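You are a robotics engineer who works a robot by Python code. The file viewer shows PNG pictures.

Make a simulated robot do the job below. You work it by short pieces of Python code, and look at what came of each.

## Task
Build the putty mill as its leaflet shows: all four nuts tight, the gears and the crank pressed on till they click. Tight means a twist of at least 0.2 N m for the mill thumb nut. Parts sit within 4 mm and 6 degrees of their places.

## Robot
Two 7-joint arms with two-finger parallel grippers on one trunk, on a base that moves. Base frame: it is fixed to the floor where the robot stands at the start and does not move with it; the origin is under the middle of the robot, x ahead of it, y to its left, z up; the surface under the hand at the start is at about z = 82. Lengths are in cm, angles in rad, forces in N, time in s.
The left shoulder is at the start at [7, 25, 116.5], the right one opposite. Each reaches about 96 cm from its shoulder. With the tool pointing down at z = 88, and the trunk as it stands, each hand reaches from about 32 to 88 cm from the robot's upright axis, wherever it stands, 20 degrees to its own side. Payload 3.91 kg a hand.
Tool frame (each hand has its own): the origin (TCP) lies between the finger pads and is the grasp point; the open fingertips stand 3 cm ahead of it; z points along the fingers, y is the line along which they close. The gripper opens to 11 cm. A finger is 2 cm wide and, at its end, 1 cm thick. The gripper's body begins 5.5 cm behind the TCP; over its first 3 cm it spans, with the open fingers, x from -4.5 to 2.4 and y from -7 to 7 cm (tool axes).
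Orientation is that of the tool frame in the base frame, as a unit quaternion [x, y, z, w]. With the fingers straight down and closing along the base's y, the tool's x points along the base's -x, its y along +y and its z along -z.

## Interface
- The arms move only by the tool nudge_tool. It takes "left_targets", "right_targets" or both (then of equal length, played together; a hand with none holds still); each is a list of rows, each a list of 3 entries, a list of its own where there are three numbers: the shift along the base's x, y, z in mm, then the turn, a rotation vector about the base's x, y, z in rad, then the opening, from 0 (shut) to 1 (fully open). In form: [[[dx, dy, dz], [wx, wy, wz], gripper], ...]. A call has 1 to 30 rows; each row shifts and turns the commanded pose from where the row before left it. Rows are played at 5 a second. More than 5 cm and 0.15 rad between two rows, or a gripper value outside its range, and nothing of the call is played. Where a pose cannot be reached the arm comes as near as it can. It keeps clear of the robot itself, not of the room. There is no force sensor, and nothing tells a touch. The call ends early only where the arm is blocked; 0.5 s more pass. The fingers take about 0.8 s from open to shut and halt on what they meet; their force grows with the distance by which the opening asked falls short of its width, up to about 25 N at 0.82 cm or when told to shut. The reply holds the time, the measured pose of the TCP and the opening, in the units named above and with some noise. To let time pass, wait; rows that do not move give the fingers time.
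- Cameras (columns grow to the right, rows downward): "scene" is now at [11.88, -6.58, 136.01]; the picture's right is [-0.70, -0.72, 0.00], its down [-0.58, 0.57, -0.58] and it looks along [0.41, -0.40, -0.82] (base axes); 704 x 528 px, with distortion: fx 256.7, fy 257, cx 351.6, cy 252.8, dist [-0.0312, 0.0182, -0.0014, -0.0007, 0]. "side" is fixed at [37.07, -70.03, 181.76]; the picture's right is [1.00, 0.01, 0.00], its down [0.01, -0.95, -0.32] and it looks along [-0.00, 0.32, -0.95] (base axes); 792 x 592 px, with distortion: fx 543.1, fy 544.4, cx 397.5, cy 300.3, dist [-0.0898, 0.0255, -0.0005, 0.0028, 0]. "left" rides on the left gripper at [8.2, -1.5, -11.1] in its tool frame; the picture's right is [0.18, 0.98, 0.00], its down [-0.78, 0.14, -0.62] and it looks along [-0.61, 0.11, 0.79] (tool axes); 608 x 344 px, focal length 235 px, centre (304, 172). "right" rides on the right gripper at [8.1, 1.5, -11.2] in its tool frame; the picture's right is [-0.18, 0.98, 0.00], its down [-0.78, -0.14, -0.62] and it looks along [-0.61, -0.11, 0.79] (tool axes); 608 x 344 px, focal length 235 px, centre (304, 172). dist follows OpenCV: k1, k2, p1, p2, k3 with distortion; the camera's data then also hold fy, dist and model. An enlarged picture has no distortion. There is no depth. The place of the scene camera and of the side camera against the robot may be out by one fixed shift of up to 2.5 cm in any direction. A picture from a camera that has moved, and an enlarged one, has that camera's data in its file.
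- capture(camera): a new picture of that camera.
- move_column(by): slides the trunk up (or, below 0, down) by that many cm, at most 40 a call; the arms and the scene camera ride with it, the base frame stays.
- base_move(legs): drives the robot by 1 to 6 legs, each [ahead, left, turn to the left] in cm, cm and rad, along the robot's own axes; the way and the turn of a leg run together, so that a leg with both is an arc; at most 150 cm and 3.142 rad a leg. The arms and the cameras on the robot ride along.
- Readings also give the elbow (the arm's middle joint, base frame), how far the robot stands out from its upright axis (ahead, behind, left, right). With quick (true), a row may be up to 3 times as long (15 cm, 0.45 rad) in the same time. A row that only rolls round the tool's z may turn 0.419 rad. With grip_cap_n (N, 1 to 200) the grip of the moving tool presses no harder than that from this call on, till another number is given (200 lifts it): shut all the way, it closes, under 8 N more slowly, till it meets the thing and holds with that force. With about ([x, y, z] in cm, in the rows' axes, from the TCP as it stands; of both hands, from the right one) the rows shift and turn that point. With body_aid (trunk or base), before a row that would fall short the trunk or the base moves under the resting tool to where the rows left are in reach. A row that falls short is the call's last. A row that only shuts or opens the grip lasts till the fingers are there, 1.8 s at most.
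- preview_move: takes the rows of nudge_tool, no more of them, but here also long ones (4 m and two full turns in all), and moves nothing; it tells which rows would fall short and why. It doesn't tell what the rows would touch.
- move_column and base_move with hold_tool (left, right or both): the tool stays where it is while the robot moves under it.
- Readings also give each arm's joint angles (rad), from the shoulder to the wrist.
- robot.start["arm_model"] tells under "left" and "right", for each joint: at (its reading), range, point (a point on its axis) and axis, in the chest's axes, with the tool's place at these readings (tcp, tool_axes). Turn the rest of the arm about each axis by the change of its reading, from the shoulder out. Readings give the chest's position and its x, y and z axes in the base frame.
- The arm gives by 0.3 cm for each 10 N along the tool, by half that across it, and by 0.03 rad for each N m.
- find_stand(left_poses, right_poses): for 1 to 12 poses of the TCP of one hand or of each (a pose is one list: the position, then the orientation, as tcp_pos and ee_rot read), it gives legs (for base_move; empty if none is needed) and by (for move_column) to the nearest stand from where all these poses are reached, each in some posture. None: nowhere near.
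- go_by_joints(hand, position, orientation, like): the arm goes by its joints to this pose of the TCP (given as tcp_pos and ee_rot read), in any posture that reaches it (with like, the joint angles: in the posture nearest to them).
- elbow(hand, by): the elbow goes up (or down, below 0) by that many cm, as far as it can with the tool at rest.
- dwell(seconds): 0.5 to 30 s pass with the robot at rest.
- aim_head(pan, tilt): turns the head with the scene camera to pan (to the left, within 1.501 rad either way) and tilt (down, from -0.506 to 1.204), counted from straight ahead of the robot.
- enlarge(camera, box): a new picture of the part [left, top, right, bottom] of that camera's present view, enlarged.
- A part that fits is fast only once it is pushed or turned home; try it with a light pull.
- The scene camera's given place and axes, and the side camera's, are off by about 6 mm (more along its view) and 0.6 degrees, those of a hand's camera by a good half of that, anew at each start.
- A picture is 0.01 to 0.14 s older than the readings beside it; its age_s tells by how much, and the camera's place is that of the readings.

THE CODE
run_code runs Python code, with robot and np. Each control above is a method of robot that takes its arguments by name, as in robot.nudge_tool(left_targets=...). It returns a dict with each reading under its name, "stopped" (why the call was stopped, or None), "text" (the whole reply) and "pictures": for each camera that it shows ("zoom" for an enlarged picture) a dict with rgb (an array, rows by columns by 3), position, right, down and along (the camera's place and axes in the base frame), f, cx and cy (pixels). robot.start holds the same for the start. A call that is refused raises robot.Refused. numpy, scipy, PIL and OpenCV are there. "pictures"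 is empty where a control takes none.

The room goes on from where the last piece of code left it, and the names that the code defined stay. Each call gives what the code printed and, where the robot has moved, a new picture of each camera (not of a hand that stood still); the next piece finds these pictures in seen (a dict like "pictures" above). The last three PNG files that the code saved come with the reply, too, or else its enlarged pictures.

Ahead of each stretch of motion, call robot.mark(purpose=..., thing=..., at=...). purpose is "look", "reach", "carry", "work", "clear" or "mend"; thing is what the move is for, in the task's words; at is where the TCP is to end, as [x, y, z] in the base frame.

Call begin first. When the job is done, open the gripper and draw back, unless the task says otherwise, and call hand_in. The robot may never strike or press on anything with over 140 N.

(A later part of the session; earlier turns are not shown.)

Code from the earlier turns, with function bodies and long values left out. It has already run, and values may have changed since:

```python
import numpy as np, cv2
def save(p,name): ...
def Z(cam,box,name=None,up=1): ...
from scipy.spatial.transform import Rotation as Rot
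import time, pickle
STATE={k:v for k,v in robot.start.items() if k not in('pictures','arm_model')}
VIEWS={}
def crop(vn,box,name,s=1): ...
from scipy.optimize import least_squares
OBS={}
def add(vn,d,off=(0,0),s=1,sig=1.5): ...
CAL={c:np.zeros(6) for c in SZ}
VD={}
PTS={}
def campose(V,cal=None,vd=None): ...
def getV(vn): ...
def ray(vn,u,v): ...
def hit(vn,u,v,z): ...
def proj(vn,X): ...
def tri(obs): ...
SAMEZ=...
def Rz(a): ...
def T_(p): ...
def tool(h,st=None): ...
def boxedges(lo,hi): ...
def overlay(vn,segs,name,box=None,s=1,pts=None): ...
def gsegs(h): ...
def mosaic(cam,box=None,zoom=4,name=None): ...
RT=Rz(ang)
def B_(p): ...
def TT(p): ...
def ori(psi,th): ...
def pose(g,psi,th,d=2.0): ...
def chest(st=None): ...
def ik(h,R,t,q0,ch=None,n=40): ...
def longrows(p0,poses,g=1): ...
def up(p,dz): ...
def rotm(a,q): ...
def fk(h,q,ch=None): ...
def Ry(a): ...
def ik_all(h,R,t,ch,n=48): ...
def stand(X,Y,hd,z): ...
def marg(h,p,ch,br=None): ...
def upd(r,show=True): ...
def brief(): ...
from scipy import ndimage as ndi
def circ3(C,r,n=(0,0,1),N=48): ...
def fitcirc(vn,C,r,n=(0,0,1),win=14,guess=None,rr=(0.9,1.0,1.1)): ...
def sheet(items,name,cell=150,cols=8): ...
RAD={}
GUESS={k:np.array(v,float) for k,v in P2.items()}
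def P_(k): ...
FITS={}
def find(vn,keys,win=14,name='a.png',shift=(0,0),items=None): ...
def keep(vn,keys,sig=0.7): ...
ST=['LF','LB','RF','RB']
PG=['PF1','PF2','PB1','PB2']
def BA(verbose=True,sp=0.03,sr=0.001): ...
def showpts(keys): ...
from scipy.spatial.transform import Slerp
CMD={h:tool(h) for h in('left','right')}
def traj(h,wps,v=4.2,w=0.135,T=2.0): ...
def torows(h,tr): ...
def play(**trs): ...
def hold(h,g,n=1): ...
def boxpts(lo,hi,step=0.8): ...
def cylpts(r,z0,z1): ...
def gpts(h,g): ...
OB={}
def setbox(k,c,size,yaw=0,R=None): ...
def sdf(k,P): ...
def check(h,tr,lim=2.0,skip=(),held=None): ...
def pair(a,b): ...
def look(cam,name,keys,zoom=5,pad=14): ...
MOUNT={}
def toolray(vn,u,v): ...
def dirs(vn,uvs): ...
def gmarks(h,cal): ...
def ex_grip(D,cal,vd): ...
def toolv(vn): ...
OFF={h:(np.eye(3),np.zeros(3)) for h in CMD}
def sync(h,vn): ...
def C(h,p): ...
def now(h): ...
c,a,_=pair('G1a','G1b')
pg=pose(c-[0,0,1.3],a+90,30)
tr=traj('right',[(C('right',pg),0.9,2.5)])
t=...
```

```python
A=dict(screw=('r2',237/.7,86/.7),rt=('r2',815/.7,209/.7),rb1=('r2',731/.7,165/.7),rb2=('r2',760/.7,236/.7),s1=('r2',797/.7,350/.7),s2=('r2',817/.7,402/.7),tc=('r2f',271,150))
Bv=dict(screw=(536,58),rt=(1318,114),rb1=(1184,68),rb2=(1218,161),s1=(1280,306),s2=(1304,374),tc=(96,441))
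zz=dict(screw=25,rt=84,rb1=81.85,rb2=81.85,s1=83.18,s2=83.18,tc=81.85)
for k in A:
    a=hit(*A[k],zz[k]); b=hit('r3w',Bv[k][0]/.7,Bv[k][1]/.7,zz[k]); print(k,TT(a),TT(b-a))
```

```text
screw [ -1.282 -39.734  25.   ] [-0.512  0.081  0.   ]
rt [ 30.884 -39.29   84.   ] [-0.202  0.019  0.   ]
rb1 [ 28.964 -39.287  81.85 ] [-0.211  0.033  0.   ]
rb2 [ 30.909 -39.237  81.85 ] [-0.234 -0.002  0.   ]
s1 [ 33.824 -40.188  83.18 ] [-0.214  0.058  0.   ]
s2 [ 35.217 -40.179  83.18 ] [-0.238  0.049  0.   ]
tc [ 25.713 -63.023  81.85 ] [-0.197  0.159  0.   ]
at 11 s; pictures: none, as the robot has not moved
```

```python
def fitcorner(vn,X,guess=None,win=7):
    V,_=getV(vn); c=proj(vn,X) if guess is None else np.array(guess,float); H,W=V['rgb'].shape[:2]
    if not(12<c[0]<W-12 and 12<c[1]<H-12): return None
    I=V['rgb'].astype(np.float32); g=(I[...,0]*0.6+I[...,1]*0.4)
    q=cv2.cornerSubPix(g,np.array([[c]],np.float32),(win,win),(1,1),(3,50,0.01))[0,0].astype(float)
    return dict(uv=q,r=0,E=np.array([[0,0],[0,0],[5,0],[5,0],[0,5],[0,5],[-5,0],[-5,0],[0,-5],[0,-5.]]),d=q-proj(vn,X),score=0)
def find(vn,keys,win=14,name='a.png',shift=(0,0),items=None):
    it=[] if items is None else items
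    for k in keys:
        g=proj(vn,P_(k))+shift
        F=fitcirc(vn,P_(k),RAD[k],win=win,guess=g) if k in RAD else fitcorner(vn,P_(k),g)
        if F: FITS[(vn,k)]=F; it.append((vn,k,F))
    if name: sheet(it,name)
    return it
GUESS.update(Sa=B_([33.824,-40.188,83.18]),Sb=B_([35.217,-40.179,83.18]),Sc=B_([33.8,-17.25,83.18]),Sd=B_([35.2,-17.25,83.18]),rt=B_([30.884,-39.29,84]),tcor=B_([25.713,-63.023,81.85]),CRF=B_([33.5,-40.6,83.18]))
it=find('s1',['Sa','Sb','Sc','Sd','rt','CRB','CLB'],name=None); it=find('s0',['Sc','Sd','tcor'],name=None,items=it); it=find('h1',['Sa','Sb','Sc','Sd'],name=None,items=it); it=find('r2',['Sa','Sb','rt'],name=None,items=it); it=find('r2f',['tcor'],name=None,items=it)
it=find('r3w',['Sa','Sb','rt'],shift=(0,-17),name=None,items=it); it=find('r3w',['tcor'],shift=(-4,-17),items=it)
```

```text
at 11 s; pictures: a.png
```

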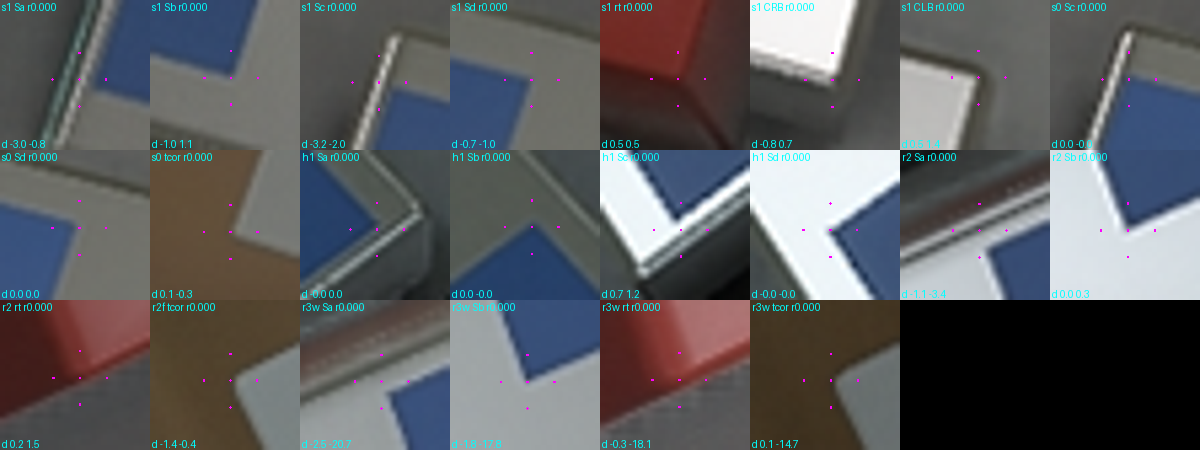

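```python
def keep(vn,keys,sig=0.7,to=None):
    for k in keys:
        uv=FITS[(vn,k)]['uv']
        if to: a,b=VIEWS[vn],VIEWS[to]; uv=np.array([b['cx'],b['cy']])+b['f']*(uv-[a['cx'],a['cy']])/a['f']
        OBS[(to or vn,k)]=(*uv,sig)
keep('s1',['Sb','Sd'],0.6); keep('s1',['rt','CRB'],1.2); keep('s0',['tcor'],1); keep('h1',['Sb','Sd'],0.8); keep('r2',['Sb'],0.6); keep('r2',['rt'],1.2); keep('r2f',['tcor'],0.8,'r2')
keep('r3w',['Sb'],0.6,'r3'); keep('r3w',['rt','tcor'],1.0,'r3'); keep('r3',['R2b'],1.5)
add('r2',{'screw':(237,86)},s=.7); FITS[('r3w','screw')]=dict(uv=np.array([536,58])/.7); keep('r3w',['screw'],1.5,'r3'); GUESS['screw']=B_([-1.3,-39.7,25])
SAMEZ[2]=['CLB','CRB','Sb','Sd']; SAMEZ[9]=['R1a','R1b','R2a','R2b','rt']
for vn,V in VIEWS.items():
    if V['cam'] in('left','right'): V['loose']=3
sd=BA(); showpts(['G1a','G1b','LF','LB','RF','RB','Sb','Sd','tcor','screw'])
for vn in('r0','r1','r2','r3'):
    R,t=toolv(vn); Rr,tr_=tool('right',VIEWS[vn]['state']); print(vn,TT(t-tr_)*10,TT(Rot.from_matrix(R@Rr.T).as_rotvec())*1000)
HA=np.array([hit('r3',*FITS[('r3',k)]['uv'],PTS[k][2]) for k in('G1a','G1b')]); print(HA@RT)
R,t=toolv('r3'); HELD=dict(holes=(HA-t)@R,up=R.T@[0,0,1.]); print(HELD)
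def frame(holes,upv):
    x=holes[0]-holes[1]; x=x-upv*(x@upv); x/=np.linalg.norm(x); return np.stack([x,np.cross(upv,x),upv],1),holes.mean(0)
def place_pose(held,a,b,ztop):
    Rh,th=frame(held['holes'],held['up']); Rw,tw=frame(np.array([a,b]),np.array([0,0,1.])); tw=np.r_[tw[:2],ztop]
    R=Rw@Rh.T; return R,tw-R@th
def heldpts(held,size):
    Rh,th=frame(held['holes'],held['up']); return boxpts((-size[0]/2,-size[1]/2,-size[2]),(size[0]/2,size[1]/2,0),0.5)@Rh.T+th
OB.pop('G1'); sync('right','r3')
ph=C('right',place_pose(HELD,PTS['LB'],PTS['LF'],PTS['LF'][2]+0.7+3.95)); print(TT(ph[1]),ph[0]@ori(-90,30).T)
def mid(p,q,f,dz=0,df=None):
    return Slerp([0,1],Rot.from_matrix([p[0],q[0]]))(f if df is None else df).as_matrix(),p[1]+(q[1]-p[1])*f+[0,0,dz]
def atz(p,z): return p[0],np.r_[p[1][:2],z]
p0=CMD['right']
tr=traj('right',[(up(p0,4),0,2.5),(atz(mid(p0,ph,0.3),ph[1][2]+1.5),),(up(mid(p0,ph,0.9,df=1),3.5),),(ph,0,2)])
check('right',tr,held=heldpts(HELD,(8.2,2,3.95)))
def preview(h,trj):
    r=robot.preview_move(**{h+'_targets':torows(h,trj)}); print('preview:',r['text'])
preview('right',tr+[(*up(ph,-d),0) for d in(3,6,9,12.8)])
```

```text
scene [-0.274  0.714 -0.791] [2.9 8.1 3. ] sd [0.1 0.1 0.1] [1.3 1.2 1.4]
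side [-0.601 -0.548  0.382] [ 2.  -2.3 -2.8] sd [0.14 0.13 0.14] [1.1 1.4 1.4]
left [-0.056  0.432 -0.343] [ 2.1 -4.7 -4.2] sd [0.06 0.07 0.08] [3.7 2.5 1.2]
right [-0.378  0.12  -0.311] [-1.6  3.7 -3. ] sd [0.07 0.06 0.07] [2.2 1.8 1. ]
h0 rms 0.97 [] [0.012 0.019 0.002] [ 0.5 -0.1 -0.1]
h0b rms 0.31 [] [0.004 0.004 0.004] [-0.2 -0.3  0.5]
h1 rms 0.47 [] [-0.021 -0.02  -0.006] [-0.3  0.5 -0.5]
l0 rms 0.33 [] [-0.022 -0.019  0.013] [-1.7  0.3 -0.8]
l1 rms 0.08 [] [-0.005 -0.029  0.001] [-1.1  0.4 -0.2]
r0 rms 0.49 [] [-0.081  0.033 -0.021] [ 0.6  0.3 -0.1]
r1 rms 0.10 [] [-0.018  0.02  -0.007] [0.9 1.8 1.5]
r2 rms 0.26 [] [ 0.052  0.046 -0.019] [ 0.1 -0.3 -0.8]
r3 rms 0.29 [] [ 0.131 -0.091  0.031] [-0.8 -3.4 -0.3]
s0 rms 0.70 [] [ 0. -0. -0.] [-0. -0. -0.]
s1 rms 0.33 [] [-0.  0.  0.] [0. 0. 0.]
G1a [ 31.75 -52.75  85.73]; G1b [ 30.27 -57.74  85.74]; LF [ 40.   -22.56  95.29]; LB [ 45.19 -22.56  95.29]; RF [ 40.01 -34.94  95.29]; RB [ 45.21 -34.94  95.29]; Sb [ 35.2  -40.24  83.17]; Sd [ 35.19 -17.28  83.17]; tcor [ 25.71 -63.01  81.85]; screw [ -1.3  -39.82  24.98]
r0 [-0.764  0.496 -0.764] [ 1.267  1.206 -0.541]
r1 [-0.894  0.714  0.388] [-0.642  1.178 -0.257]
r2 [0.791 1.351 1.878] [ 0.816 -0.38   0.102]
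r3 [-0.083  0.583  0.437] [-4.757  0.264  1.202]
[[ 31.711 -52.727  85.735]
 [ 30.234 -57.717  85.736]]
{'holes': array([[ 0.65 ,  2.577,  0.93 ],
       [ 0.644, -2.627,  0.948]]), 'up': array([ 0.501, -0.004, -0.865])}
offset cmd-true mm [ 1.6  -1.55 -2.39] mrad [ 1.4 -0.9  1.9]
[ 42.783 -23.748 100.193] [[ 1.    -0.003  0.002]
 [ 0.003  1.    -0.003]
 [-0.002  0.003  1.   ]]
right 16 rows; near: {('fing', 'table'): (1.71, 0), ('held', 'table'): (0.37, 0), ('held', 'LF'): (0.41, 15), ('held', 'LB'): (0.41, 15)} | joint margin 0.24 (6, 5) end q [ 0.53  0.69 -0.6   2.21  1.25 -1.61  2.72]
preview: every row is in reach
at 11 s; pictures: scene, side
```

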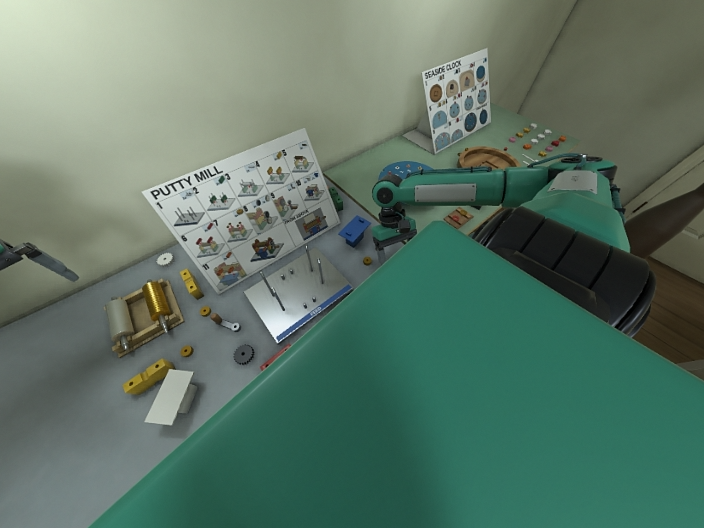

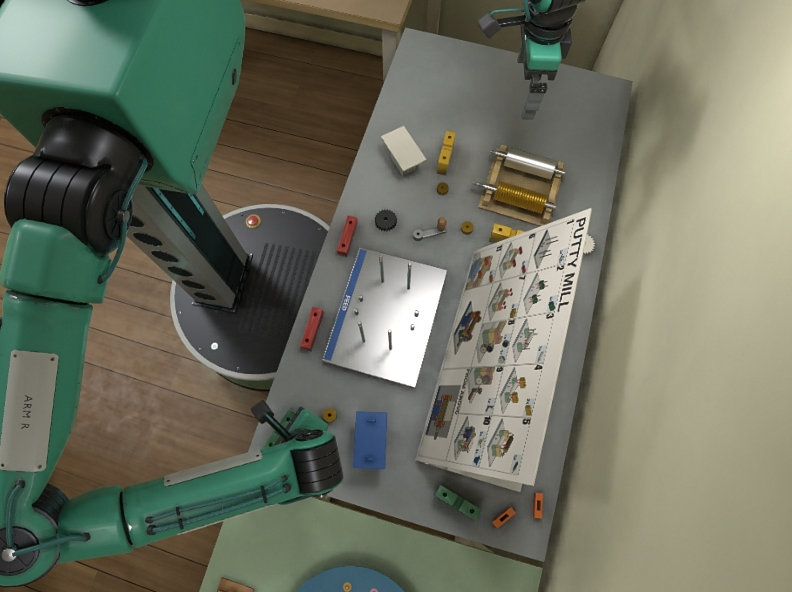

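```python
robot.mark(purpose='carry',thing='green block',at=list(up(ph,-12.8)[1]))
r=play(right=tr)
look('right','r4',['gK','crank','nA','nB','Y1a','Y1b','Y2a','Y2b','R1a','R1b','Sd','LF','LB'],pad=30)
it=find('r4',['gK','crank','nA','nB','Y1a','Y1b','Y2a','Y2b','R1a','R1b'],win=20,name=None)
R,t=toolv('r4'); HW=HELD['holes']@R.T+t
for i in(0,1):
    F=fitcirc('r4',HW[i],0.382,win=10); FITS[('r4','h%d'%i)]=F; it.append(('r4','h%d'%i,F))
sheet(it,'a.png'); crop('r4',(0,0,*VIEWS['r4']['rgb'].shape[1::-1]),'b.png',0.6)
```

```text
t 15.3 right tcpT [ 42.6  -23.58 100.48] err mm [-1.79  1.71  2.87] mrad [-1.7  1.7  1.5] w 7.95 q [ 0.55  0.7  -0.62  2.23  1.25 -1.6   2.74] chest z 125.98
at 15 s; pictures: scene, right, side, a.png, b.png
```

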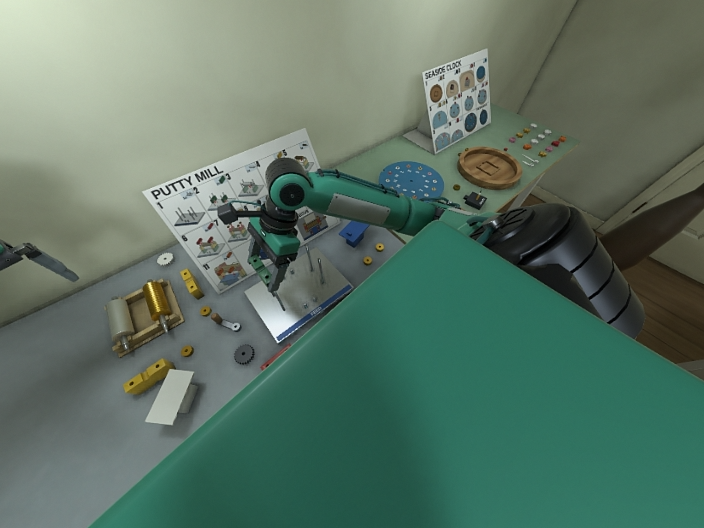

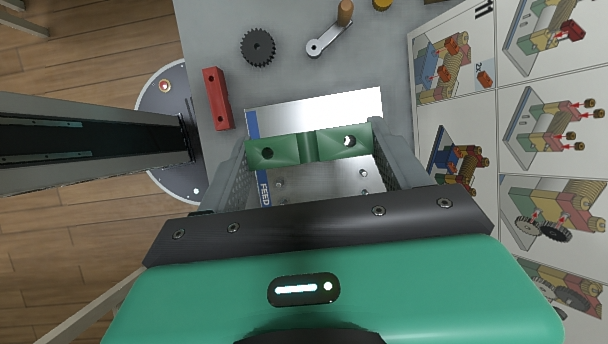

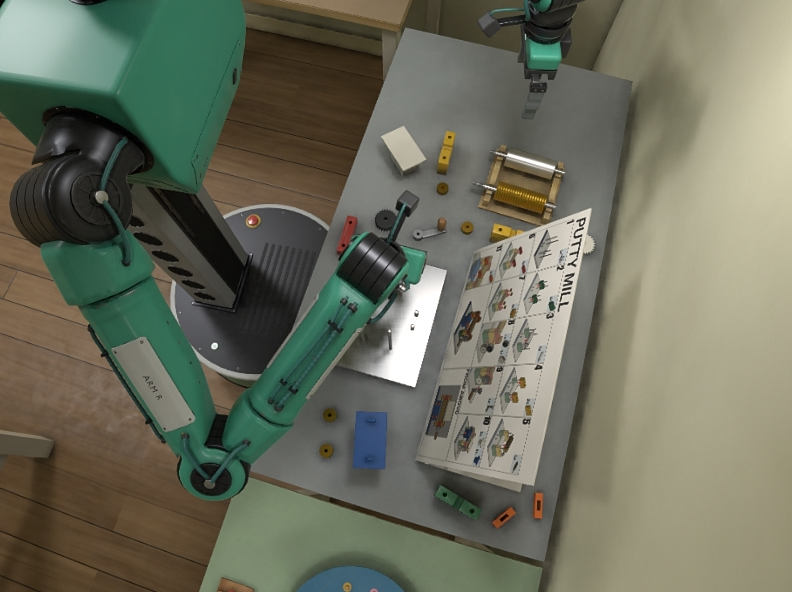

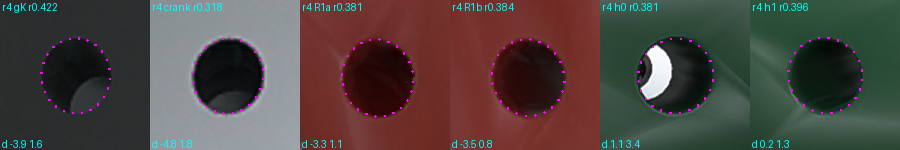

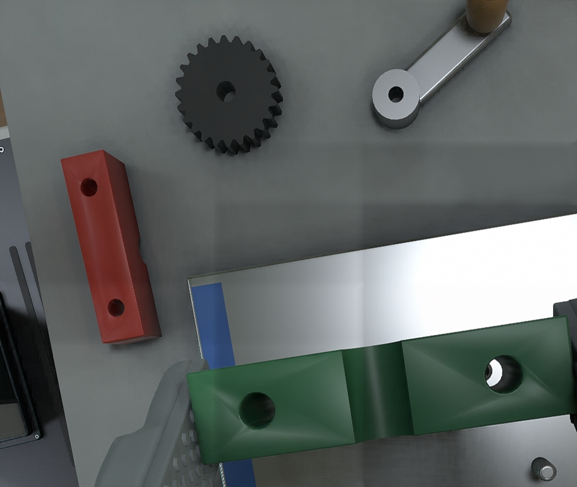

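```python
PATCH={}
def sample(vn,X):
    V,_=getV(vn); U=proj(vn,X).astype(np.float32)
    if 'gray' not in V: V['gray']=ndi.gaussian_filter(V['rgb'].astype(np.float32).mean(2),0.7)
    return cv2.remap(V['gray'],U[...,0],U[...,1],cv2.INTER_LINEAR,borderValue=-1)
def basis(n):
    n=np.array(n,float); n/=np.linalg.norm(n); a=np.cross(n,[1,0,0] if abs(n[0])<0.95 else [0,1,0]); a/=np.linalg.norm(a); return a,np.cross(n,a),n
def hitplane(vn,u,v,p,n):
    o,d=ray(vn,u,v); return o+d*((p-o)@n)/(d@n)
def fitpatch(vn,k,rng=0.5,st=0.025):
    ref,n,hs=PATCH[k]; a,b,n=basis(n); Pk=P_(k); P0=hitplane(ref,*OBS[(ref,k)][:2],Pk,n)
    V,_=getV(vn); Rc,tc=campose(V)
    if (Pk-tc)@Rc[:,2]<2 or abs((Pk-tc)@n)/np.linalg.norm(Pk-tc)<0.25: return None
    m=int(hs/st); M=m+int(rng/st); g=np.arange(-M,M+1)*st; G=g[None,:,None]*a+g[:,None,None]*b
    Tm=sample(ref,P0+G)[M-m:M+m+1,M-m:M+m+1]; I=sample(vn,Pk+G)
    if (I<=0).mean()>0.05: return None
    hp=lambda x: ndi.gaussian_filter(x,1.0)-ndi.gaussian_filter(x,8)
    S=cv2.matchTemplate(hp(I),hp(np.ascontiguousarray(Tm)),cv2.TM_CCOEFF_NORMED); j,i=np.unravel_index(S.argmax(),S.shape)
    if S[j,i]<0.8 or min(i,j)==0 or max(i,j)==S.shape[0]-1: return None
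    di=0.5*(S[j,i-1]-S[j,i+1])/(S[j,i-1]-2*S[j,i]+S[j,i+1]); dj=0.5*(S[j-1,i]-S[j+1,i])/(S[j-1,i]-2*S[j,i]+S[j+1,i])
    uv=proj(vn,Pk+(i+di-(M-m))*st*a+(j+dj-(M-m))*st*b)
    return dict(uv=uv,d=uv-proj(vn,Pk),score=float(S[j,i]))
def patches(vn,rng=0.5,sig=0.7):
    got=[]
    for k in PATCH:
        if PATCH[k][0]==vn: continue
        F=fitpatch(vn,k,rng)
        if F: OBS[(vn,k)]=(*F['uv'],sig); got.append(k)
    return got
mosaic('side',[410,225,560,480],6,'s2')
Lp=np.array([PTS[k] for k in('lfBL','lfBR','lfTL','lfTR')]); Ln=np.linalg.svd(Lp-Lp.mean(0))[2][2]
e1=Lp[1]-Lp[0]; e2=Lp[2]-Lp[0]
V=VIEWS['s2']; g=V['rgb'].astype(np.float32).mean(2); ev=cv2.cornerMinEigenVal(g,25,3); n=0
for fu in(0.08,0.22,0.38,0.54,0.7,0.88):
    for fv in(0.1,0.28,0.5,0.72):
        u,v=proj('s2',Lp[0]+e1*fu+e2*fv).astype(int)
        if not(70<u<g.shape[1]-70 and 70<v<g.shape[0]-70): continue
        w=ev[v-35:v+35,u-25:u+25]; j,i=np.unravel_index(w.argmax(),w.shape); k='L%02d'%n; n+=1
        OBS[('s2',k)]=(u-25+i,v-35+j,0.4); GUESS[k]=hitplane('s2',u-25+i,v-35+j,Lp.mean(0),Ln); PATCH[k]=('s2',Ln,0.9)
GUESS['FEED']=B_([34.5,-28.7,83.17]); OBS[('s1','FEED')]=(*proj('s1',GUESS['FEED']),0.4); PATCH['FEED']=('s1',(0,0,1),0.6); SAMEZ[2].append('FEED')
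mosaic('right',[140,0,608,250],5,'r4')
for vn in('h0','h1','r0','r1','r4','l0','s0'): print(vn,patches(vn))
it=find('r4',['gK','crank','nB','R1a','R1b','PF1','PF2','PB1','PB2'],win=8,name=None,shift=(-3,1)); it=find('r4',['Sd'],shift=(-3,1),items=it)
```

```text
h0 ['L00', 'L01', 'L02', 'L03', 'L04', 'L05', 'L06', 'L07', 'L08', 'L09', 'L10', 'L11', 'L12', 'L13', 'L14', 'L16', 'L17', 'L18', 'L20', 'L21', 'L22']
h1 ['L00', 'L01', 'L02', 'L03', 'L04', 'L05', 'L06', 'L07', 'L08', 'L09', 'L10', 'L11', 'L12', 'L13', 'L14', 'L16', 'L17', 'L18', 'L20', 'L21', 'FEED']
r0 ['L00', 'L01', 'L02', 'L04', 'L05', 'L08', 'L12', 'L13', 'L14', 'L16', 'L17', 'L18', 'L20', 'L21', 'L22']
r1 ['L04', 'L05', 'L08', 'L09', 'L12', 'L13', 'L14', 'L16', 'L17']
r4 ['L00', 'L01', 'L04', 'L05', 'L08', 'L09', 'FEED']
l0 ['L02']
s0 ['L00', 'L01', 'L02', 'L03', 'L04', 'L05', 'L06', 'L07', 'L08', 'L09', 'L10', 'L11', 'L13', 'L14', 'L15', 'L18', 'L19', 'L21', 'L22', 'L23', 'FEED']
at 15 s; pictures: a.png
```

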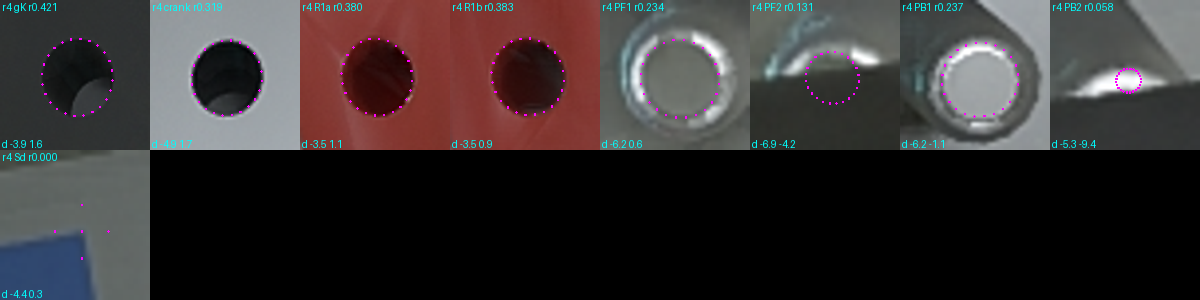

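```python
keep('r4',['gK','crank','R1a','R1b','PF1','PB1','Sd'],0.6); VIEWS['r4']['loose']=3
for k in[k for k in OBS if k[0]=='s0' and (k[1] in PATCH)]: OBS.pop(k)
t0=time.time(); sd=BA(); print(time.time()-t0); showpts(ST+PG+['tcor','G1a','Sd'])
def cmpread(vns):
    for vn in vns:
        h=VIEWS[vn]['cam']; R,t=toolv(vn); Rr,tr_=tool(h,VIEWS[vn]['state']); print(vn,'true-reading mm',np.round(TT(t-tr_)*10,1),'mrad',np.round(TT(Rot.from_matrix(R@Rr.T).as_rotvec())*1000,1))
cmpread(['r0','r1','r2','r3','r4'])
def heldholes(vn,held,r=0.382,sp=5.2,win=10,name='a.png'):
    R,t=toolv(vn); HW=held['holes']@R.T+t; upw=R@held['up']; it=[]
    for i in range(len(HW)):
        it.append((vn,'h%d'%i,fitcirc(vn,HW[i],r,n=upw,win=win)))
    if name: sheet(it,name)
    Hn=np.array([hitplane(vn,*F['uv'],HW[i],upw) for i,(_,_,F) in enumerate(it)])
    print('slip mm (tool)',np.round((Hn-HW)@R*10,2).tolist(),'spacing',np.linalg.norm(Hn[0]-Hn[-1]))
    return dict(holes=(Hn-t)@R,up=held['up'])
def over(vn,held,H,keys):
    R,t=toolv(vn); HW=held['holes']@R.T+t; upw=R@held['up']
    for i,k in enumerate(keys): print(k,'bottom hole - stud top mm',np.round(TT(HW[i]-upw*H-P_(k))*10,2))
    print('tilt mrad',np.round(TT(upw)[:2]*1000,1))
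HA=np.array([hit('r3',*FITS[('r3',k)]['uv'],PTS[k][2]) for k in('G1a','G1b')]); R,t=toolv('r3'); HELD=dict(holes=(HA-t)@R,up=R.T@[0,0,1.])
H2=heldholes('r4',HELD); over('r4',H2,3.9,['LB','LF'])
```

```text
scene [-0.26   0.743 -0.802] [2.9 7.8 3. ] sd [0.09 0.09 0.1 ] [1.2 1.1 1.3]
side [-0.65  -0.534  0.425] [ 2.3 -2.1 -2.9] sd [0.11 0.09 0.13] [0.8 1.1 1.3]
left [-0.055  0.436 -0.346] [ 2.7 -4.3 -4.2] sd [0.06 0.06 0.07] [3.2 2.4 1.2]
right [-0.35   0.115 -0.329] [-1.3  3.7 -3.1] sd [0.06 0.05 0.07] [1.8 1.5 1. ]
h0 rms 0.79 [] [0.011 0.023 0.006] [ 0.5 -0.1 -0. ]
h0b rms 0.29 [] [0.004 0.004 0.003] [-0.2 -0.3  0.4]
h1 rms 0.32 [] [-0.02  -0.024 -0.009] [-0.3  0.5 -0.5]
l0 rms 0.35 [] [-0.017 -0.013  0.006] [-1.7  0.6 -0.5]
l1 rms 0.06 [] [-0.007 -0.024  0.002] [-0.9  0.4 -0.1]
r0 rms 0.39 [] [-0.098  0.028 -0.04 ] [ 0.7 -0.2 -0.2]
r1 rms 0.10 [] [-0.012  0.046 -0.014] [0.2 1.8 1.5]
r2 rms 0.25 [] [ 0.04   0.042 -0.032] [ 0.3 -0.  -0.9]
r3 rms 0.29 [] [ 0.118 -0.09   0.022] [-0.7 -3.2 -0.3]
r4 rms 0.21 [] [ 0.026 -0.027  0.055] [ 0.2 -1.3  0.3]
s0 rms 0.70 [] [ 0. -0.  0.] [ 0. -0.  0.]
s1 rms 0.52 [] [0. 0. 0.] [ 0. -0. -0.]
s2 rms 0.07 [] [-0. -0. -0.] [-0.  0.  0.]
4.894234657287598
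LF [ 39.97 -22.55  95.29]; LB [ 45.16 -22.54  95.29]; RF [ 39.98 -34.92  95.29]; RB [ 45.18 -34.92  95.29]; PF1 [ 37.06 -27.35  85.1 ]; PF2 [ 37.1  -30.12  85.1 ]; PB1 [ 48.07 -27.31  85.1 ]; PB2 [ 48.07 -30.11  85.1 ]; tcor [ 25.7  -62.98  81.87]; G1a [ 31.73 -52.72  85.75]; Sd [ 35.16 -17.26  83.19]
r0 true-reading mm [-1.   0.7 -0.9] mrad [ 1.5  0.7 -0.6]
r1 true-reading mm [-1.   1.2  0.3] mrad [-1.3  1.  -0.3]
r2 true-reading mm [0.7 1.6 1.8] mrad [ 0.9 -0.1  0. ]
r3 true-reading mm [-0.2  0.9  0.4] mrad [-4.8  0.5  1.2]
r4 true-reading mm [ 0.8 -0.1 -0.6] mrad [ 0.6 -1.9  0.1]
slip mm (tool) [[-0.35, 0.1, -0.2], [-0.13, -0.01, -0.08]] spacing 5.212332137092532
LB bottom hole - stud top mm [ 1.06 -0.44  7.55]
LF bottom hole - stud top mm [ 0.88 -0.37  7.52]
tilt mrad [-1.2 -0.1]
at 15 s; pictures: a.png
```

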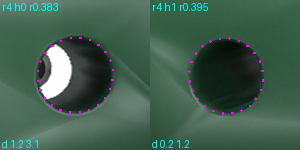

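```python
def shift(h,dT,p=None):
    p=CMD[h] if p is None else p
    return p[0],p[1]+B_(dT)
tr=traj('right',[(shift('right',[-0.097,0.04,-0.3]),0,0.6),(shift('right',[-0.097,0.04,-2.2]),0,0.8)],T=1.5)
r=play(right=tr)
def pnp(vn,keys=None,verbose=True,sp=0.15,sr=0.004):
    V=VIEWS[vn]; ks=[k for (v,k) in OBS if v==vn and k in PTS]; X=np.array([PTS[k] for k in ks]); U=np.array([OBS[(vn,k)] for k in ks])
    def f(x):
        VD[vn]=x; return np.r_[((proj(vn,X)-U[:,:2])/U[:,2:]).ravel(),x/([sp]*3+[sr]*3)]
    s=least_squares(f,np.zeros(6),loss='soft_l1',f_scale=1.5,x_scale=[.1]*3+[.003]*3); VD[vn]=s.x; e=np.linalg.norm(proj(vn,X)-U[:,:2],axis=1)
    if verbose: print(vn,'pnp',len(ks),'pts, median err %.2f'%np.median(e),[(k,round(float(x),1)) for k,x in zip(ks,e) if x>2],np.round(s.x[:3]*10,1),np.round(s.x[3:]*1000,1))
    return dict(zip(ks,e))
def fix(cam,vn,circles,corners=(),box=None,zoom=4,win=16,show=False):
    mosaic(cam,box or ([120,0,608,225] if cam in('left','right') else None),zoom,vn); VIEWS[vn]['loose']=3; VD.pop(vn,None)
    for k in[k for k in OBS if k[0]==vn]: OBS.pop(k)
    patches(vn); it=find(vn,circles,win=win,name=None)
    keep(vn,[k for _,k,F in it if abs(F['r']/RAD[k]-1)<0.07],0.6); e=pnp(vn,verbose=False)
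    it=find(vn,list(circles),win=2,name=None); it2=find(vn,list(corners),name=None)
    for k in circles: OBS.pop((vn,k),None)
    keep(vn,[k for _,k,F in it if abs(F['r']/RAD[k]-1)<0.07 and np.linalg.norm(F['d'])<3]+[k for _,k,F in it2 if 0.01<np.linalg.norm(F['d'])<2.5],0.6)
    e=pnp(vn)
    for k,x in e.items():
        if x>2.5: OBS.pop((vn,k))
    if show: sheet(it+it2,'b.png')
fix('right','r5',['gK','crank','R1a','R1b','PF1','PB1'],['Sd'])
H3=heldholes('r5',H2); over('r5',H3,3.9,['LB','LF'])
```

```text
t 16.6 right tcpT [ 42.48 -23.7   98.13] err mm [-2.04  0.05  1.37] mrad [-1.7  1.7  1.5] w 7.95 q [ 0.5   0.7  -0.64  2.22  1.22 -1.56  2.7 ] chest z 125.98
r5 pnp 13 pts, median err 0.22 [] [ 0.8 -0.8  0.3] [ 0.6 -1.4 -0.5]
slip mm (tool) [[-0.06, -0.01, -0.04], [-0.02, -0.01, -0.01]] spacing 5.212367127849352
LB bottom hole - stud top mm [ -0.41  -0.95 -14.75]
LF bottom hole - stud top mm [ -0.58  -0.83 -14.77]
tilt mrad [-0.9 -0.6]
at 17 s; pictures: scene, right, side, a.png
```

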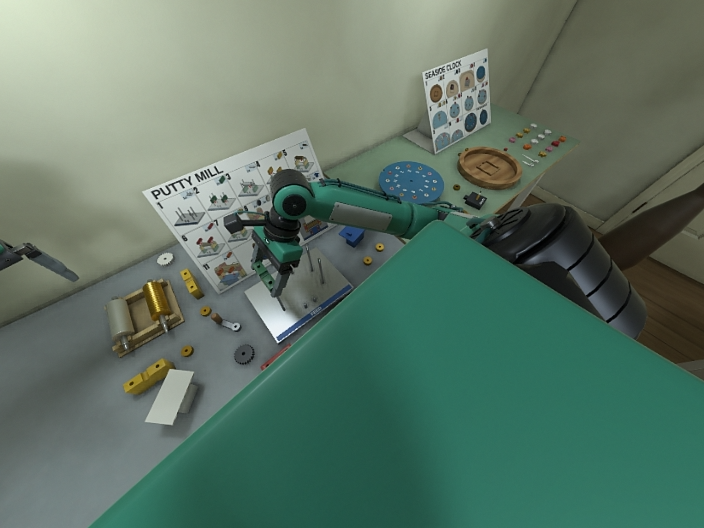

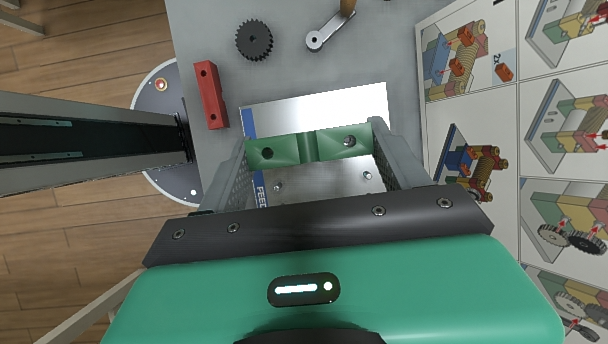

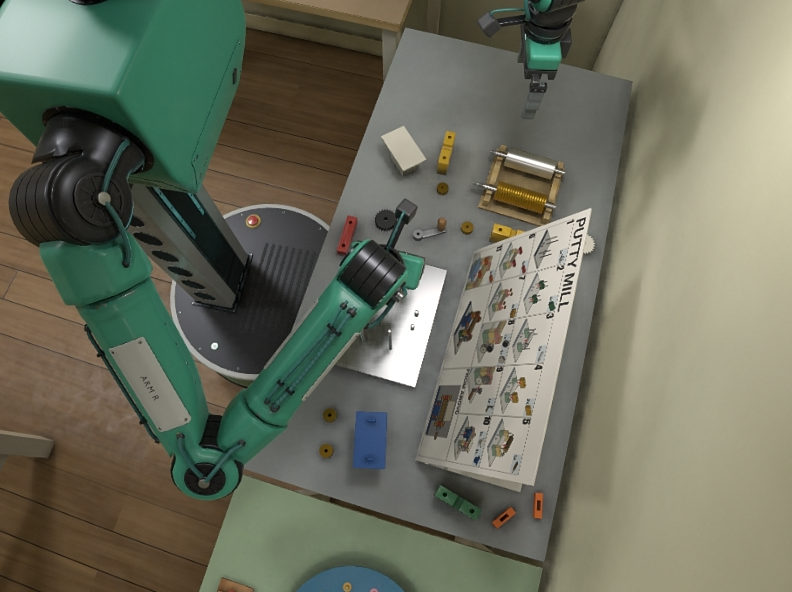

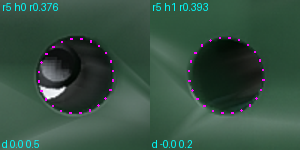

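```python
tr=traj('right',[(shift('right',[0.05,0.08,-2]),0,2),(shift('right',[0.05,0.08,-9.6]),0,2.2),(shift('right',[0.05,0.08,-10.62]),0,0.8)],T=1.5)
check('right',tr,lim=2.5)
r=play(right=tr)
fix('right','r6',['gK','crank','R1a','R1b','PF1','PB1'],['Sd'],zoom=3)
H4=heldholes('r6',H3,win=3); over('r6',H4,3.9,['LB','LF'])
```

```text
right 7 rows; near: {('fing', 'LF'): (0.92, 1), ('fing', 'LB'): (0.66, 2), ('body', 'LF'): (1.49, 6), ('body', 'LB'): (1.48, 4), ('body', 'RF'): (1.54, 6), ('body', 'RB'): (1.54, 5), ('fing', 'plate'): (1.07, 6), ('fing', 'table'): (2.42, 6), ('fore', 'RF'): (2.31, 6)} | joint margin 0.32 (4, 0) end q [ 0.35  0.7  -0.71  2.06  1.08 -1.36  2.52]
t 18.5 right tcpT [ 42.41 -23.6   87.57] err mm [-3.23  0.31  1.97] mrad [-1.3 -1.   0.8] w 7.95 q [ 0.34  0.7  -0.7   2.08  1.07 -1.38  2.54] chest z 125.98
r6 pnp 6 pts, median err 0.45 [] [ 0.4  0.6 -0.4] [-0.6 -0.6 -1.1]
slip mm (tool) [[0.25, 0.16, 0.14], [0.09, -0.21, 0.05]] spacing 5.2496787388124595
LB bottom hole - stud top mm [  -0.07   -0.56 -120.39]
LF bottom hole - stud top mm [  -0.62   -0.61 -120.4 ]
tilt mrad [-0.8  1. ]
at 18 s; pictures: scene, right, side, a.png
```

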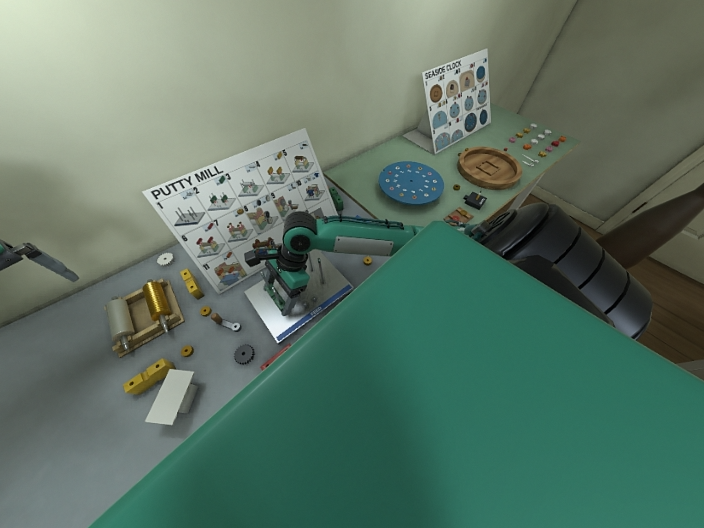

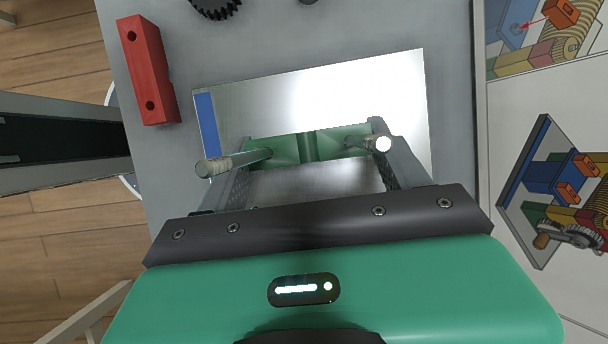

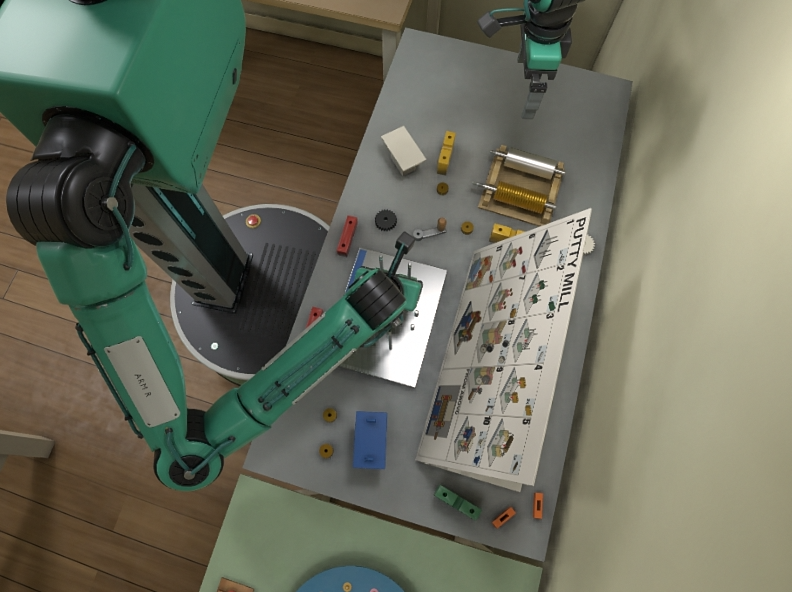

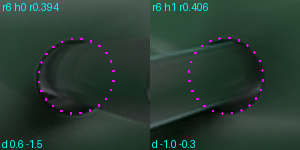

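```python
mosaic('right',[185,140,290,195],6,'r6t'); VD['r6t']=VD['r6']
R,t=toolv('r6'); S=[]
for dz in(0,0.5,1.0,1.5,2.0): S.append((circ3(PTS['LF']-[0,0,dz],0.3),'cyan'))
overlay('r6t',S,'a.png',s=2)
it=find('r6',['LF','LB'],win=25,name='b.png')
```

```text
at 18 s; pictures: a.png, b.png
```

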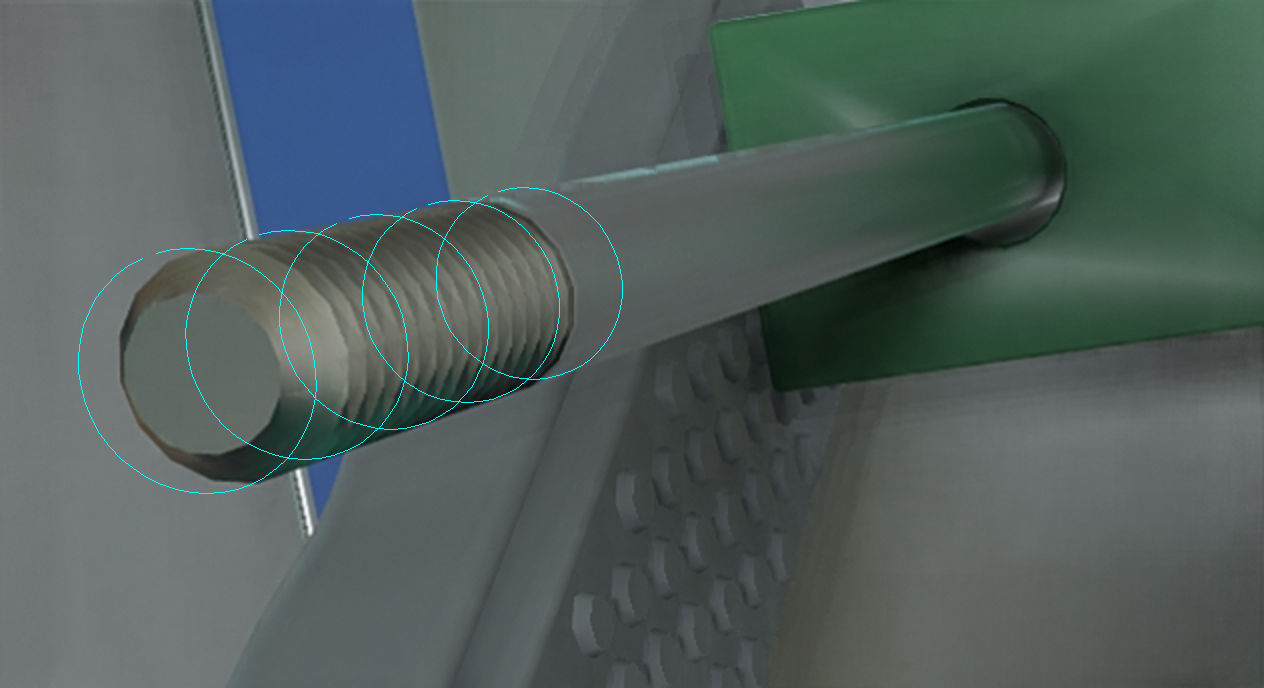

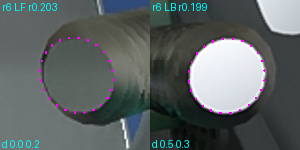

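```python
keep('r6',['LF','LB'],0.8)
for k in[k for k in OBS if k[1] in('G1a','G1b') and k[0] not in('s0','s1','r2')]: OBS.pop(k)
sd=BA(False)
setbox('G1',(42.57,-22.55,85.14),(8.2,2,3.9))
R,t=toolv('r6'); sync('right','r6')
c,a,_=pair('G2a','G2b'); pg=pose(c-[0,0,1.3],a-90,30); pgc=C('right',pg); p0=CMD['right']
robot.mark(purpose='clear',thing='green block',at=list(up(p0,10)[1]))
r=play(right=hold('right',0.88))
tr=traj('right',[(up(p0,7),0.88,3),(atz(mid(p0,pgc,0.2),99.5),0.9),(atz(mid(p0,pgc,0.75,df=1),98),0.95),((pgc[0],pgc[1]+B_([-0.3,-1.2,5])),0.95,3)])
check('right',tr,lim=3); check('right',[(*pgc,0.92)],lim=3)
```

```text
offset cmd-true mm [ 2.01 -0.12 -2.65] mrad [ 2.4 -0.6 -1.8]
t 19.0 right tcpT [ 42.46 -23.61  87.57] err mm [-2.8   0.22  1.97] mrad [-1.7  1.7  1.5] w 9.65 q [ 0.34  0.7  -0.7   2.08  1.07 -1.38  2.54] chest z 125.98
right 17 rows; near: {('body', 'LF'): (1.49, 0), ('body', 'LB'): (1.48, 0), ('body', 'RF'): (1.54, 0), ('body', 'RB'): (1.54, 0), ('fing', 'plate'): (1.85, 0), ('fing', 'LF'): (0.76, 3), ('fing', 'LB'): (2.07, 1), ('fing', 'G1'): (0.58, 0), ('fore', 'RF'): (2.94, 0), ('fing', 'RB'): (1.22, 7), ('fing', 'leafprop'): (2.69, 7), ('fing', 'leaf'): (-0.25, 10), ('body', 'leaf'): (1.6, 11), ('fing', 'G2'): (2.33, 16)} | joint margin 0.36 (4, 3) end q [ 0.57  0.92 -0.38  1.22  1.48 -1.48  1.85]
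right 1 rows; near: {('body', 'leaf'): (2.85, 0), ('fing', 'table'): (0.98, 0), ('fing', 'leaf'): (2.55, 0), ('fing', 'leafbase'): (2.47, 0), ('fing', 'G2'): (0.82, 0), ('fing', 'O1'): (0.51, 0)} | joint margin 0.63 (6, 0) end q [ 0.57  0.89 -0.47  1.16  1.49 -1.38  1.8 ]
at 19 s; pictures: scene, right, side
```

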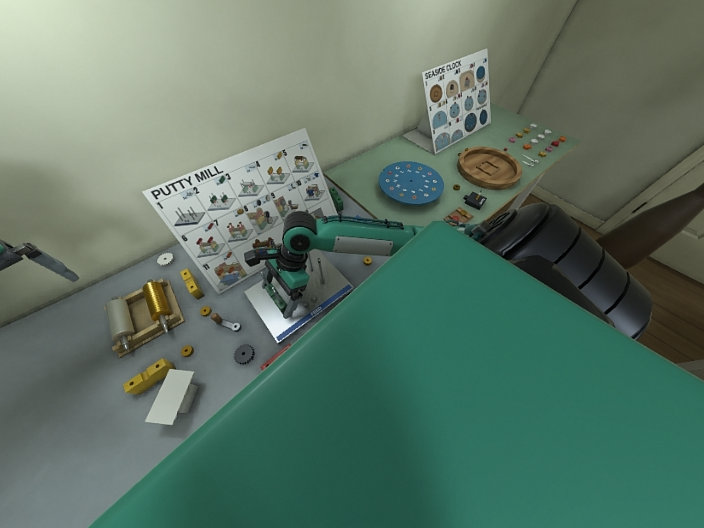

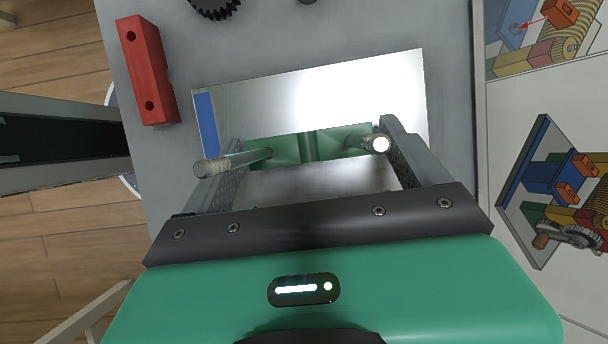

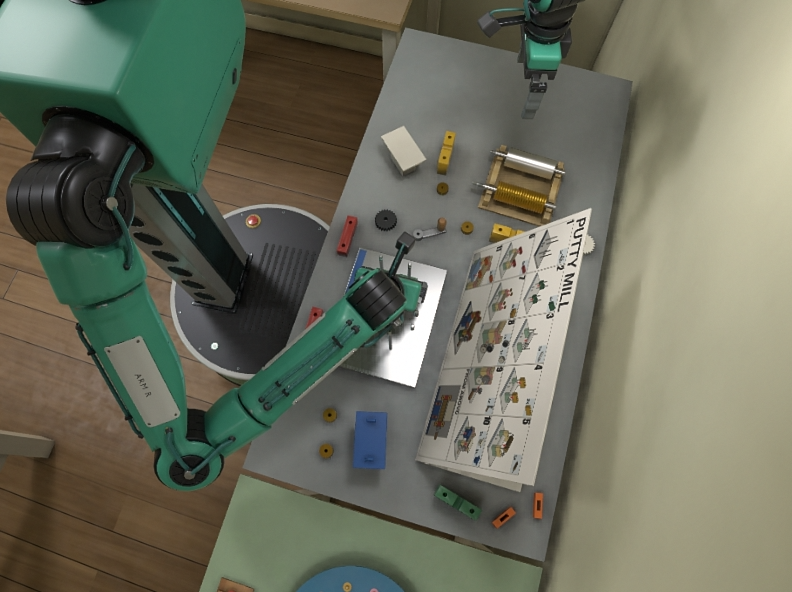

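```python
def at(p,T): return p[0],B_(T)
hv=(pgc[0],pgc[1]+B_([-0.3,-1.2,5]))
tr=traj('right',[(up(p0,9),0.88,3.5),(at(mid(p0,pgc,0.2),(43.5,-33,101)),0.9),(at(mid(p0,pgc,0.8),(53,-57,99)),0.9),(hv,0.9,3.5)])
check('right',tr,lim=3)
robot.mark(purpose='reach',thing='green block',at=list(pgc[1]))
r=play(right=tr)
fix('right','r7',['G2a','G2b','nC','nD'],[],box=[60,0,608,225],show=True)
crop('r7',(0,0,*VIEWS['r7']['rgb'].shape[1::-1]),'a.png',0.7)
```

```text
right 17 rows; near: {('body', 'LF'): (1.49, 0), ('body', 'LB'): (1.48, 0), ('body', 'RF'): (1.56, 0), ('body', 'RB'): (1.56, 0), ('fing', 'plate'): (2.01, 0), ('fing', 'LF'): (1.7, 3), ('fing', 'LB'): (2.07, 1), ('fing', 'G1'): (0.58, 0), ('fing', 'RF'): (2.3, 6), ('fing', 'G2'): (2.22, 16)} | joint margin 0.30 (4, 4) end q [ 0.56  0.92 -0.37  1.22  1.47 -1.48  1.85]
t 23.4 right tcpT [ 62.98 -59.86  91.18] err mm [-2.76  1.56  2.57] mrad [-4.7  1.7  0.2] w 9.91 q [ 0.55  0.93 -0.36  1.26  1.47 -1.49  1.87] chest z 125.85
r7 pnp 3 pts, median err 0.07 [] [ 0.1 -0.3 -0.1] [-0.3 -0.  -0.1]
at 23 s; pictures: scene, right, side, b.png, a.png
```

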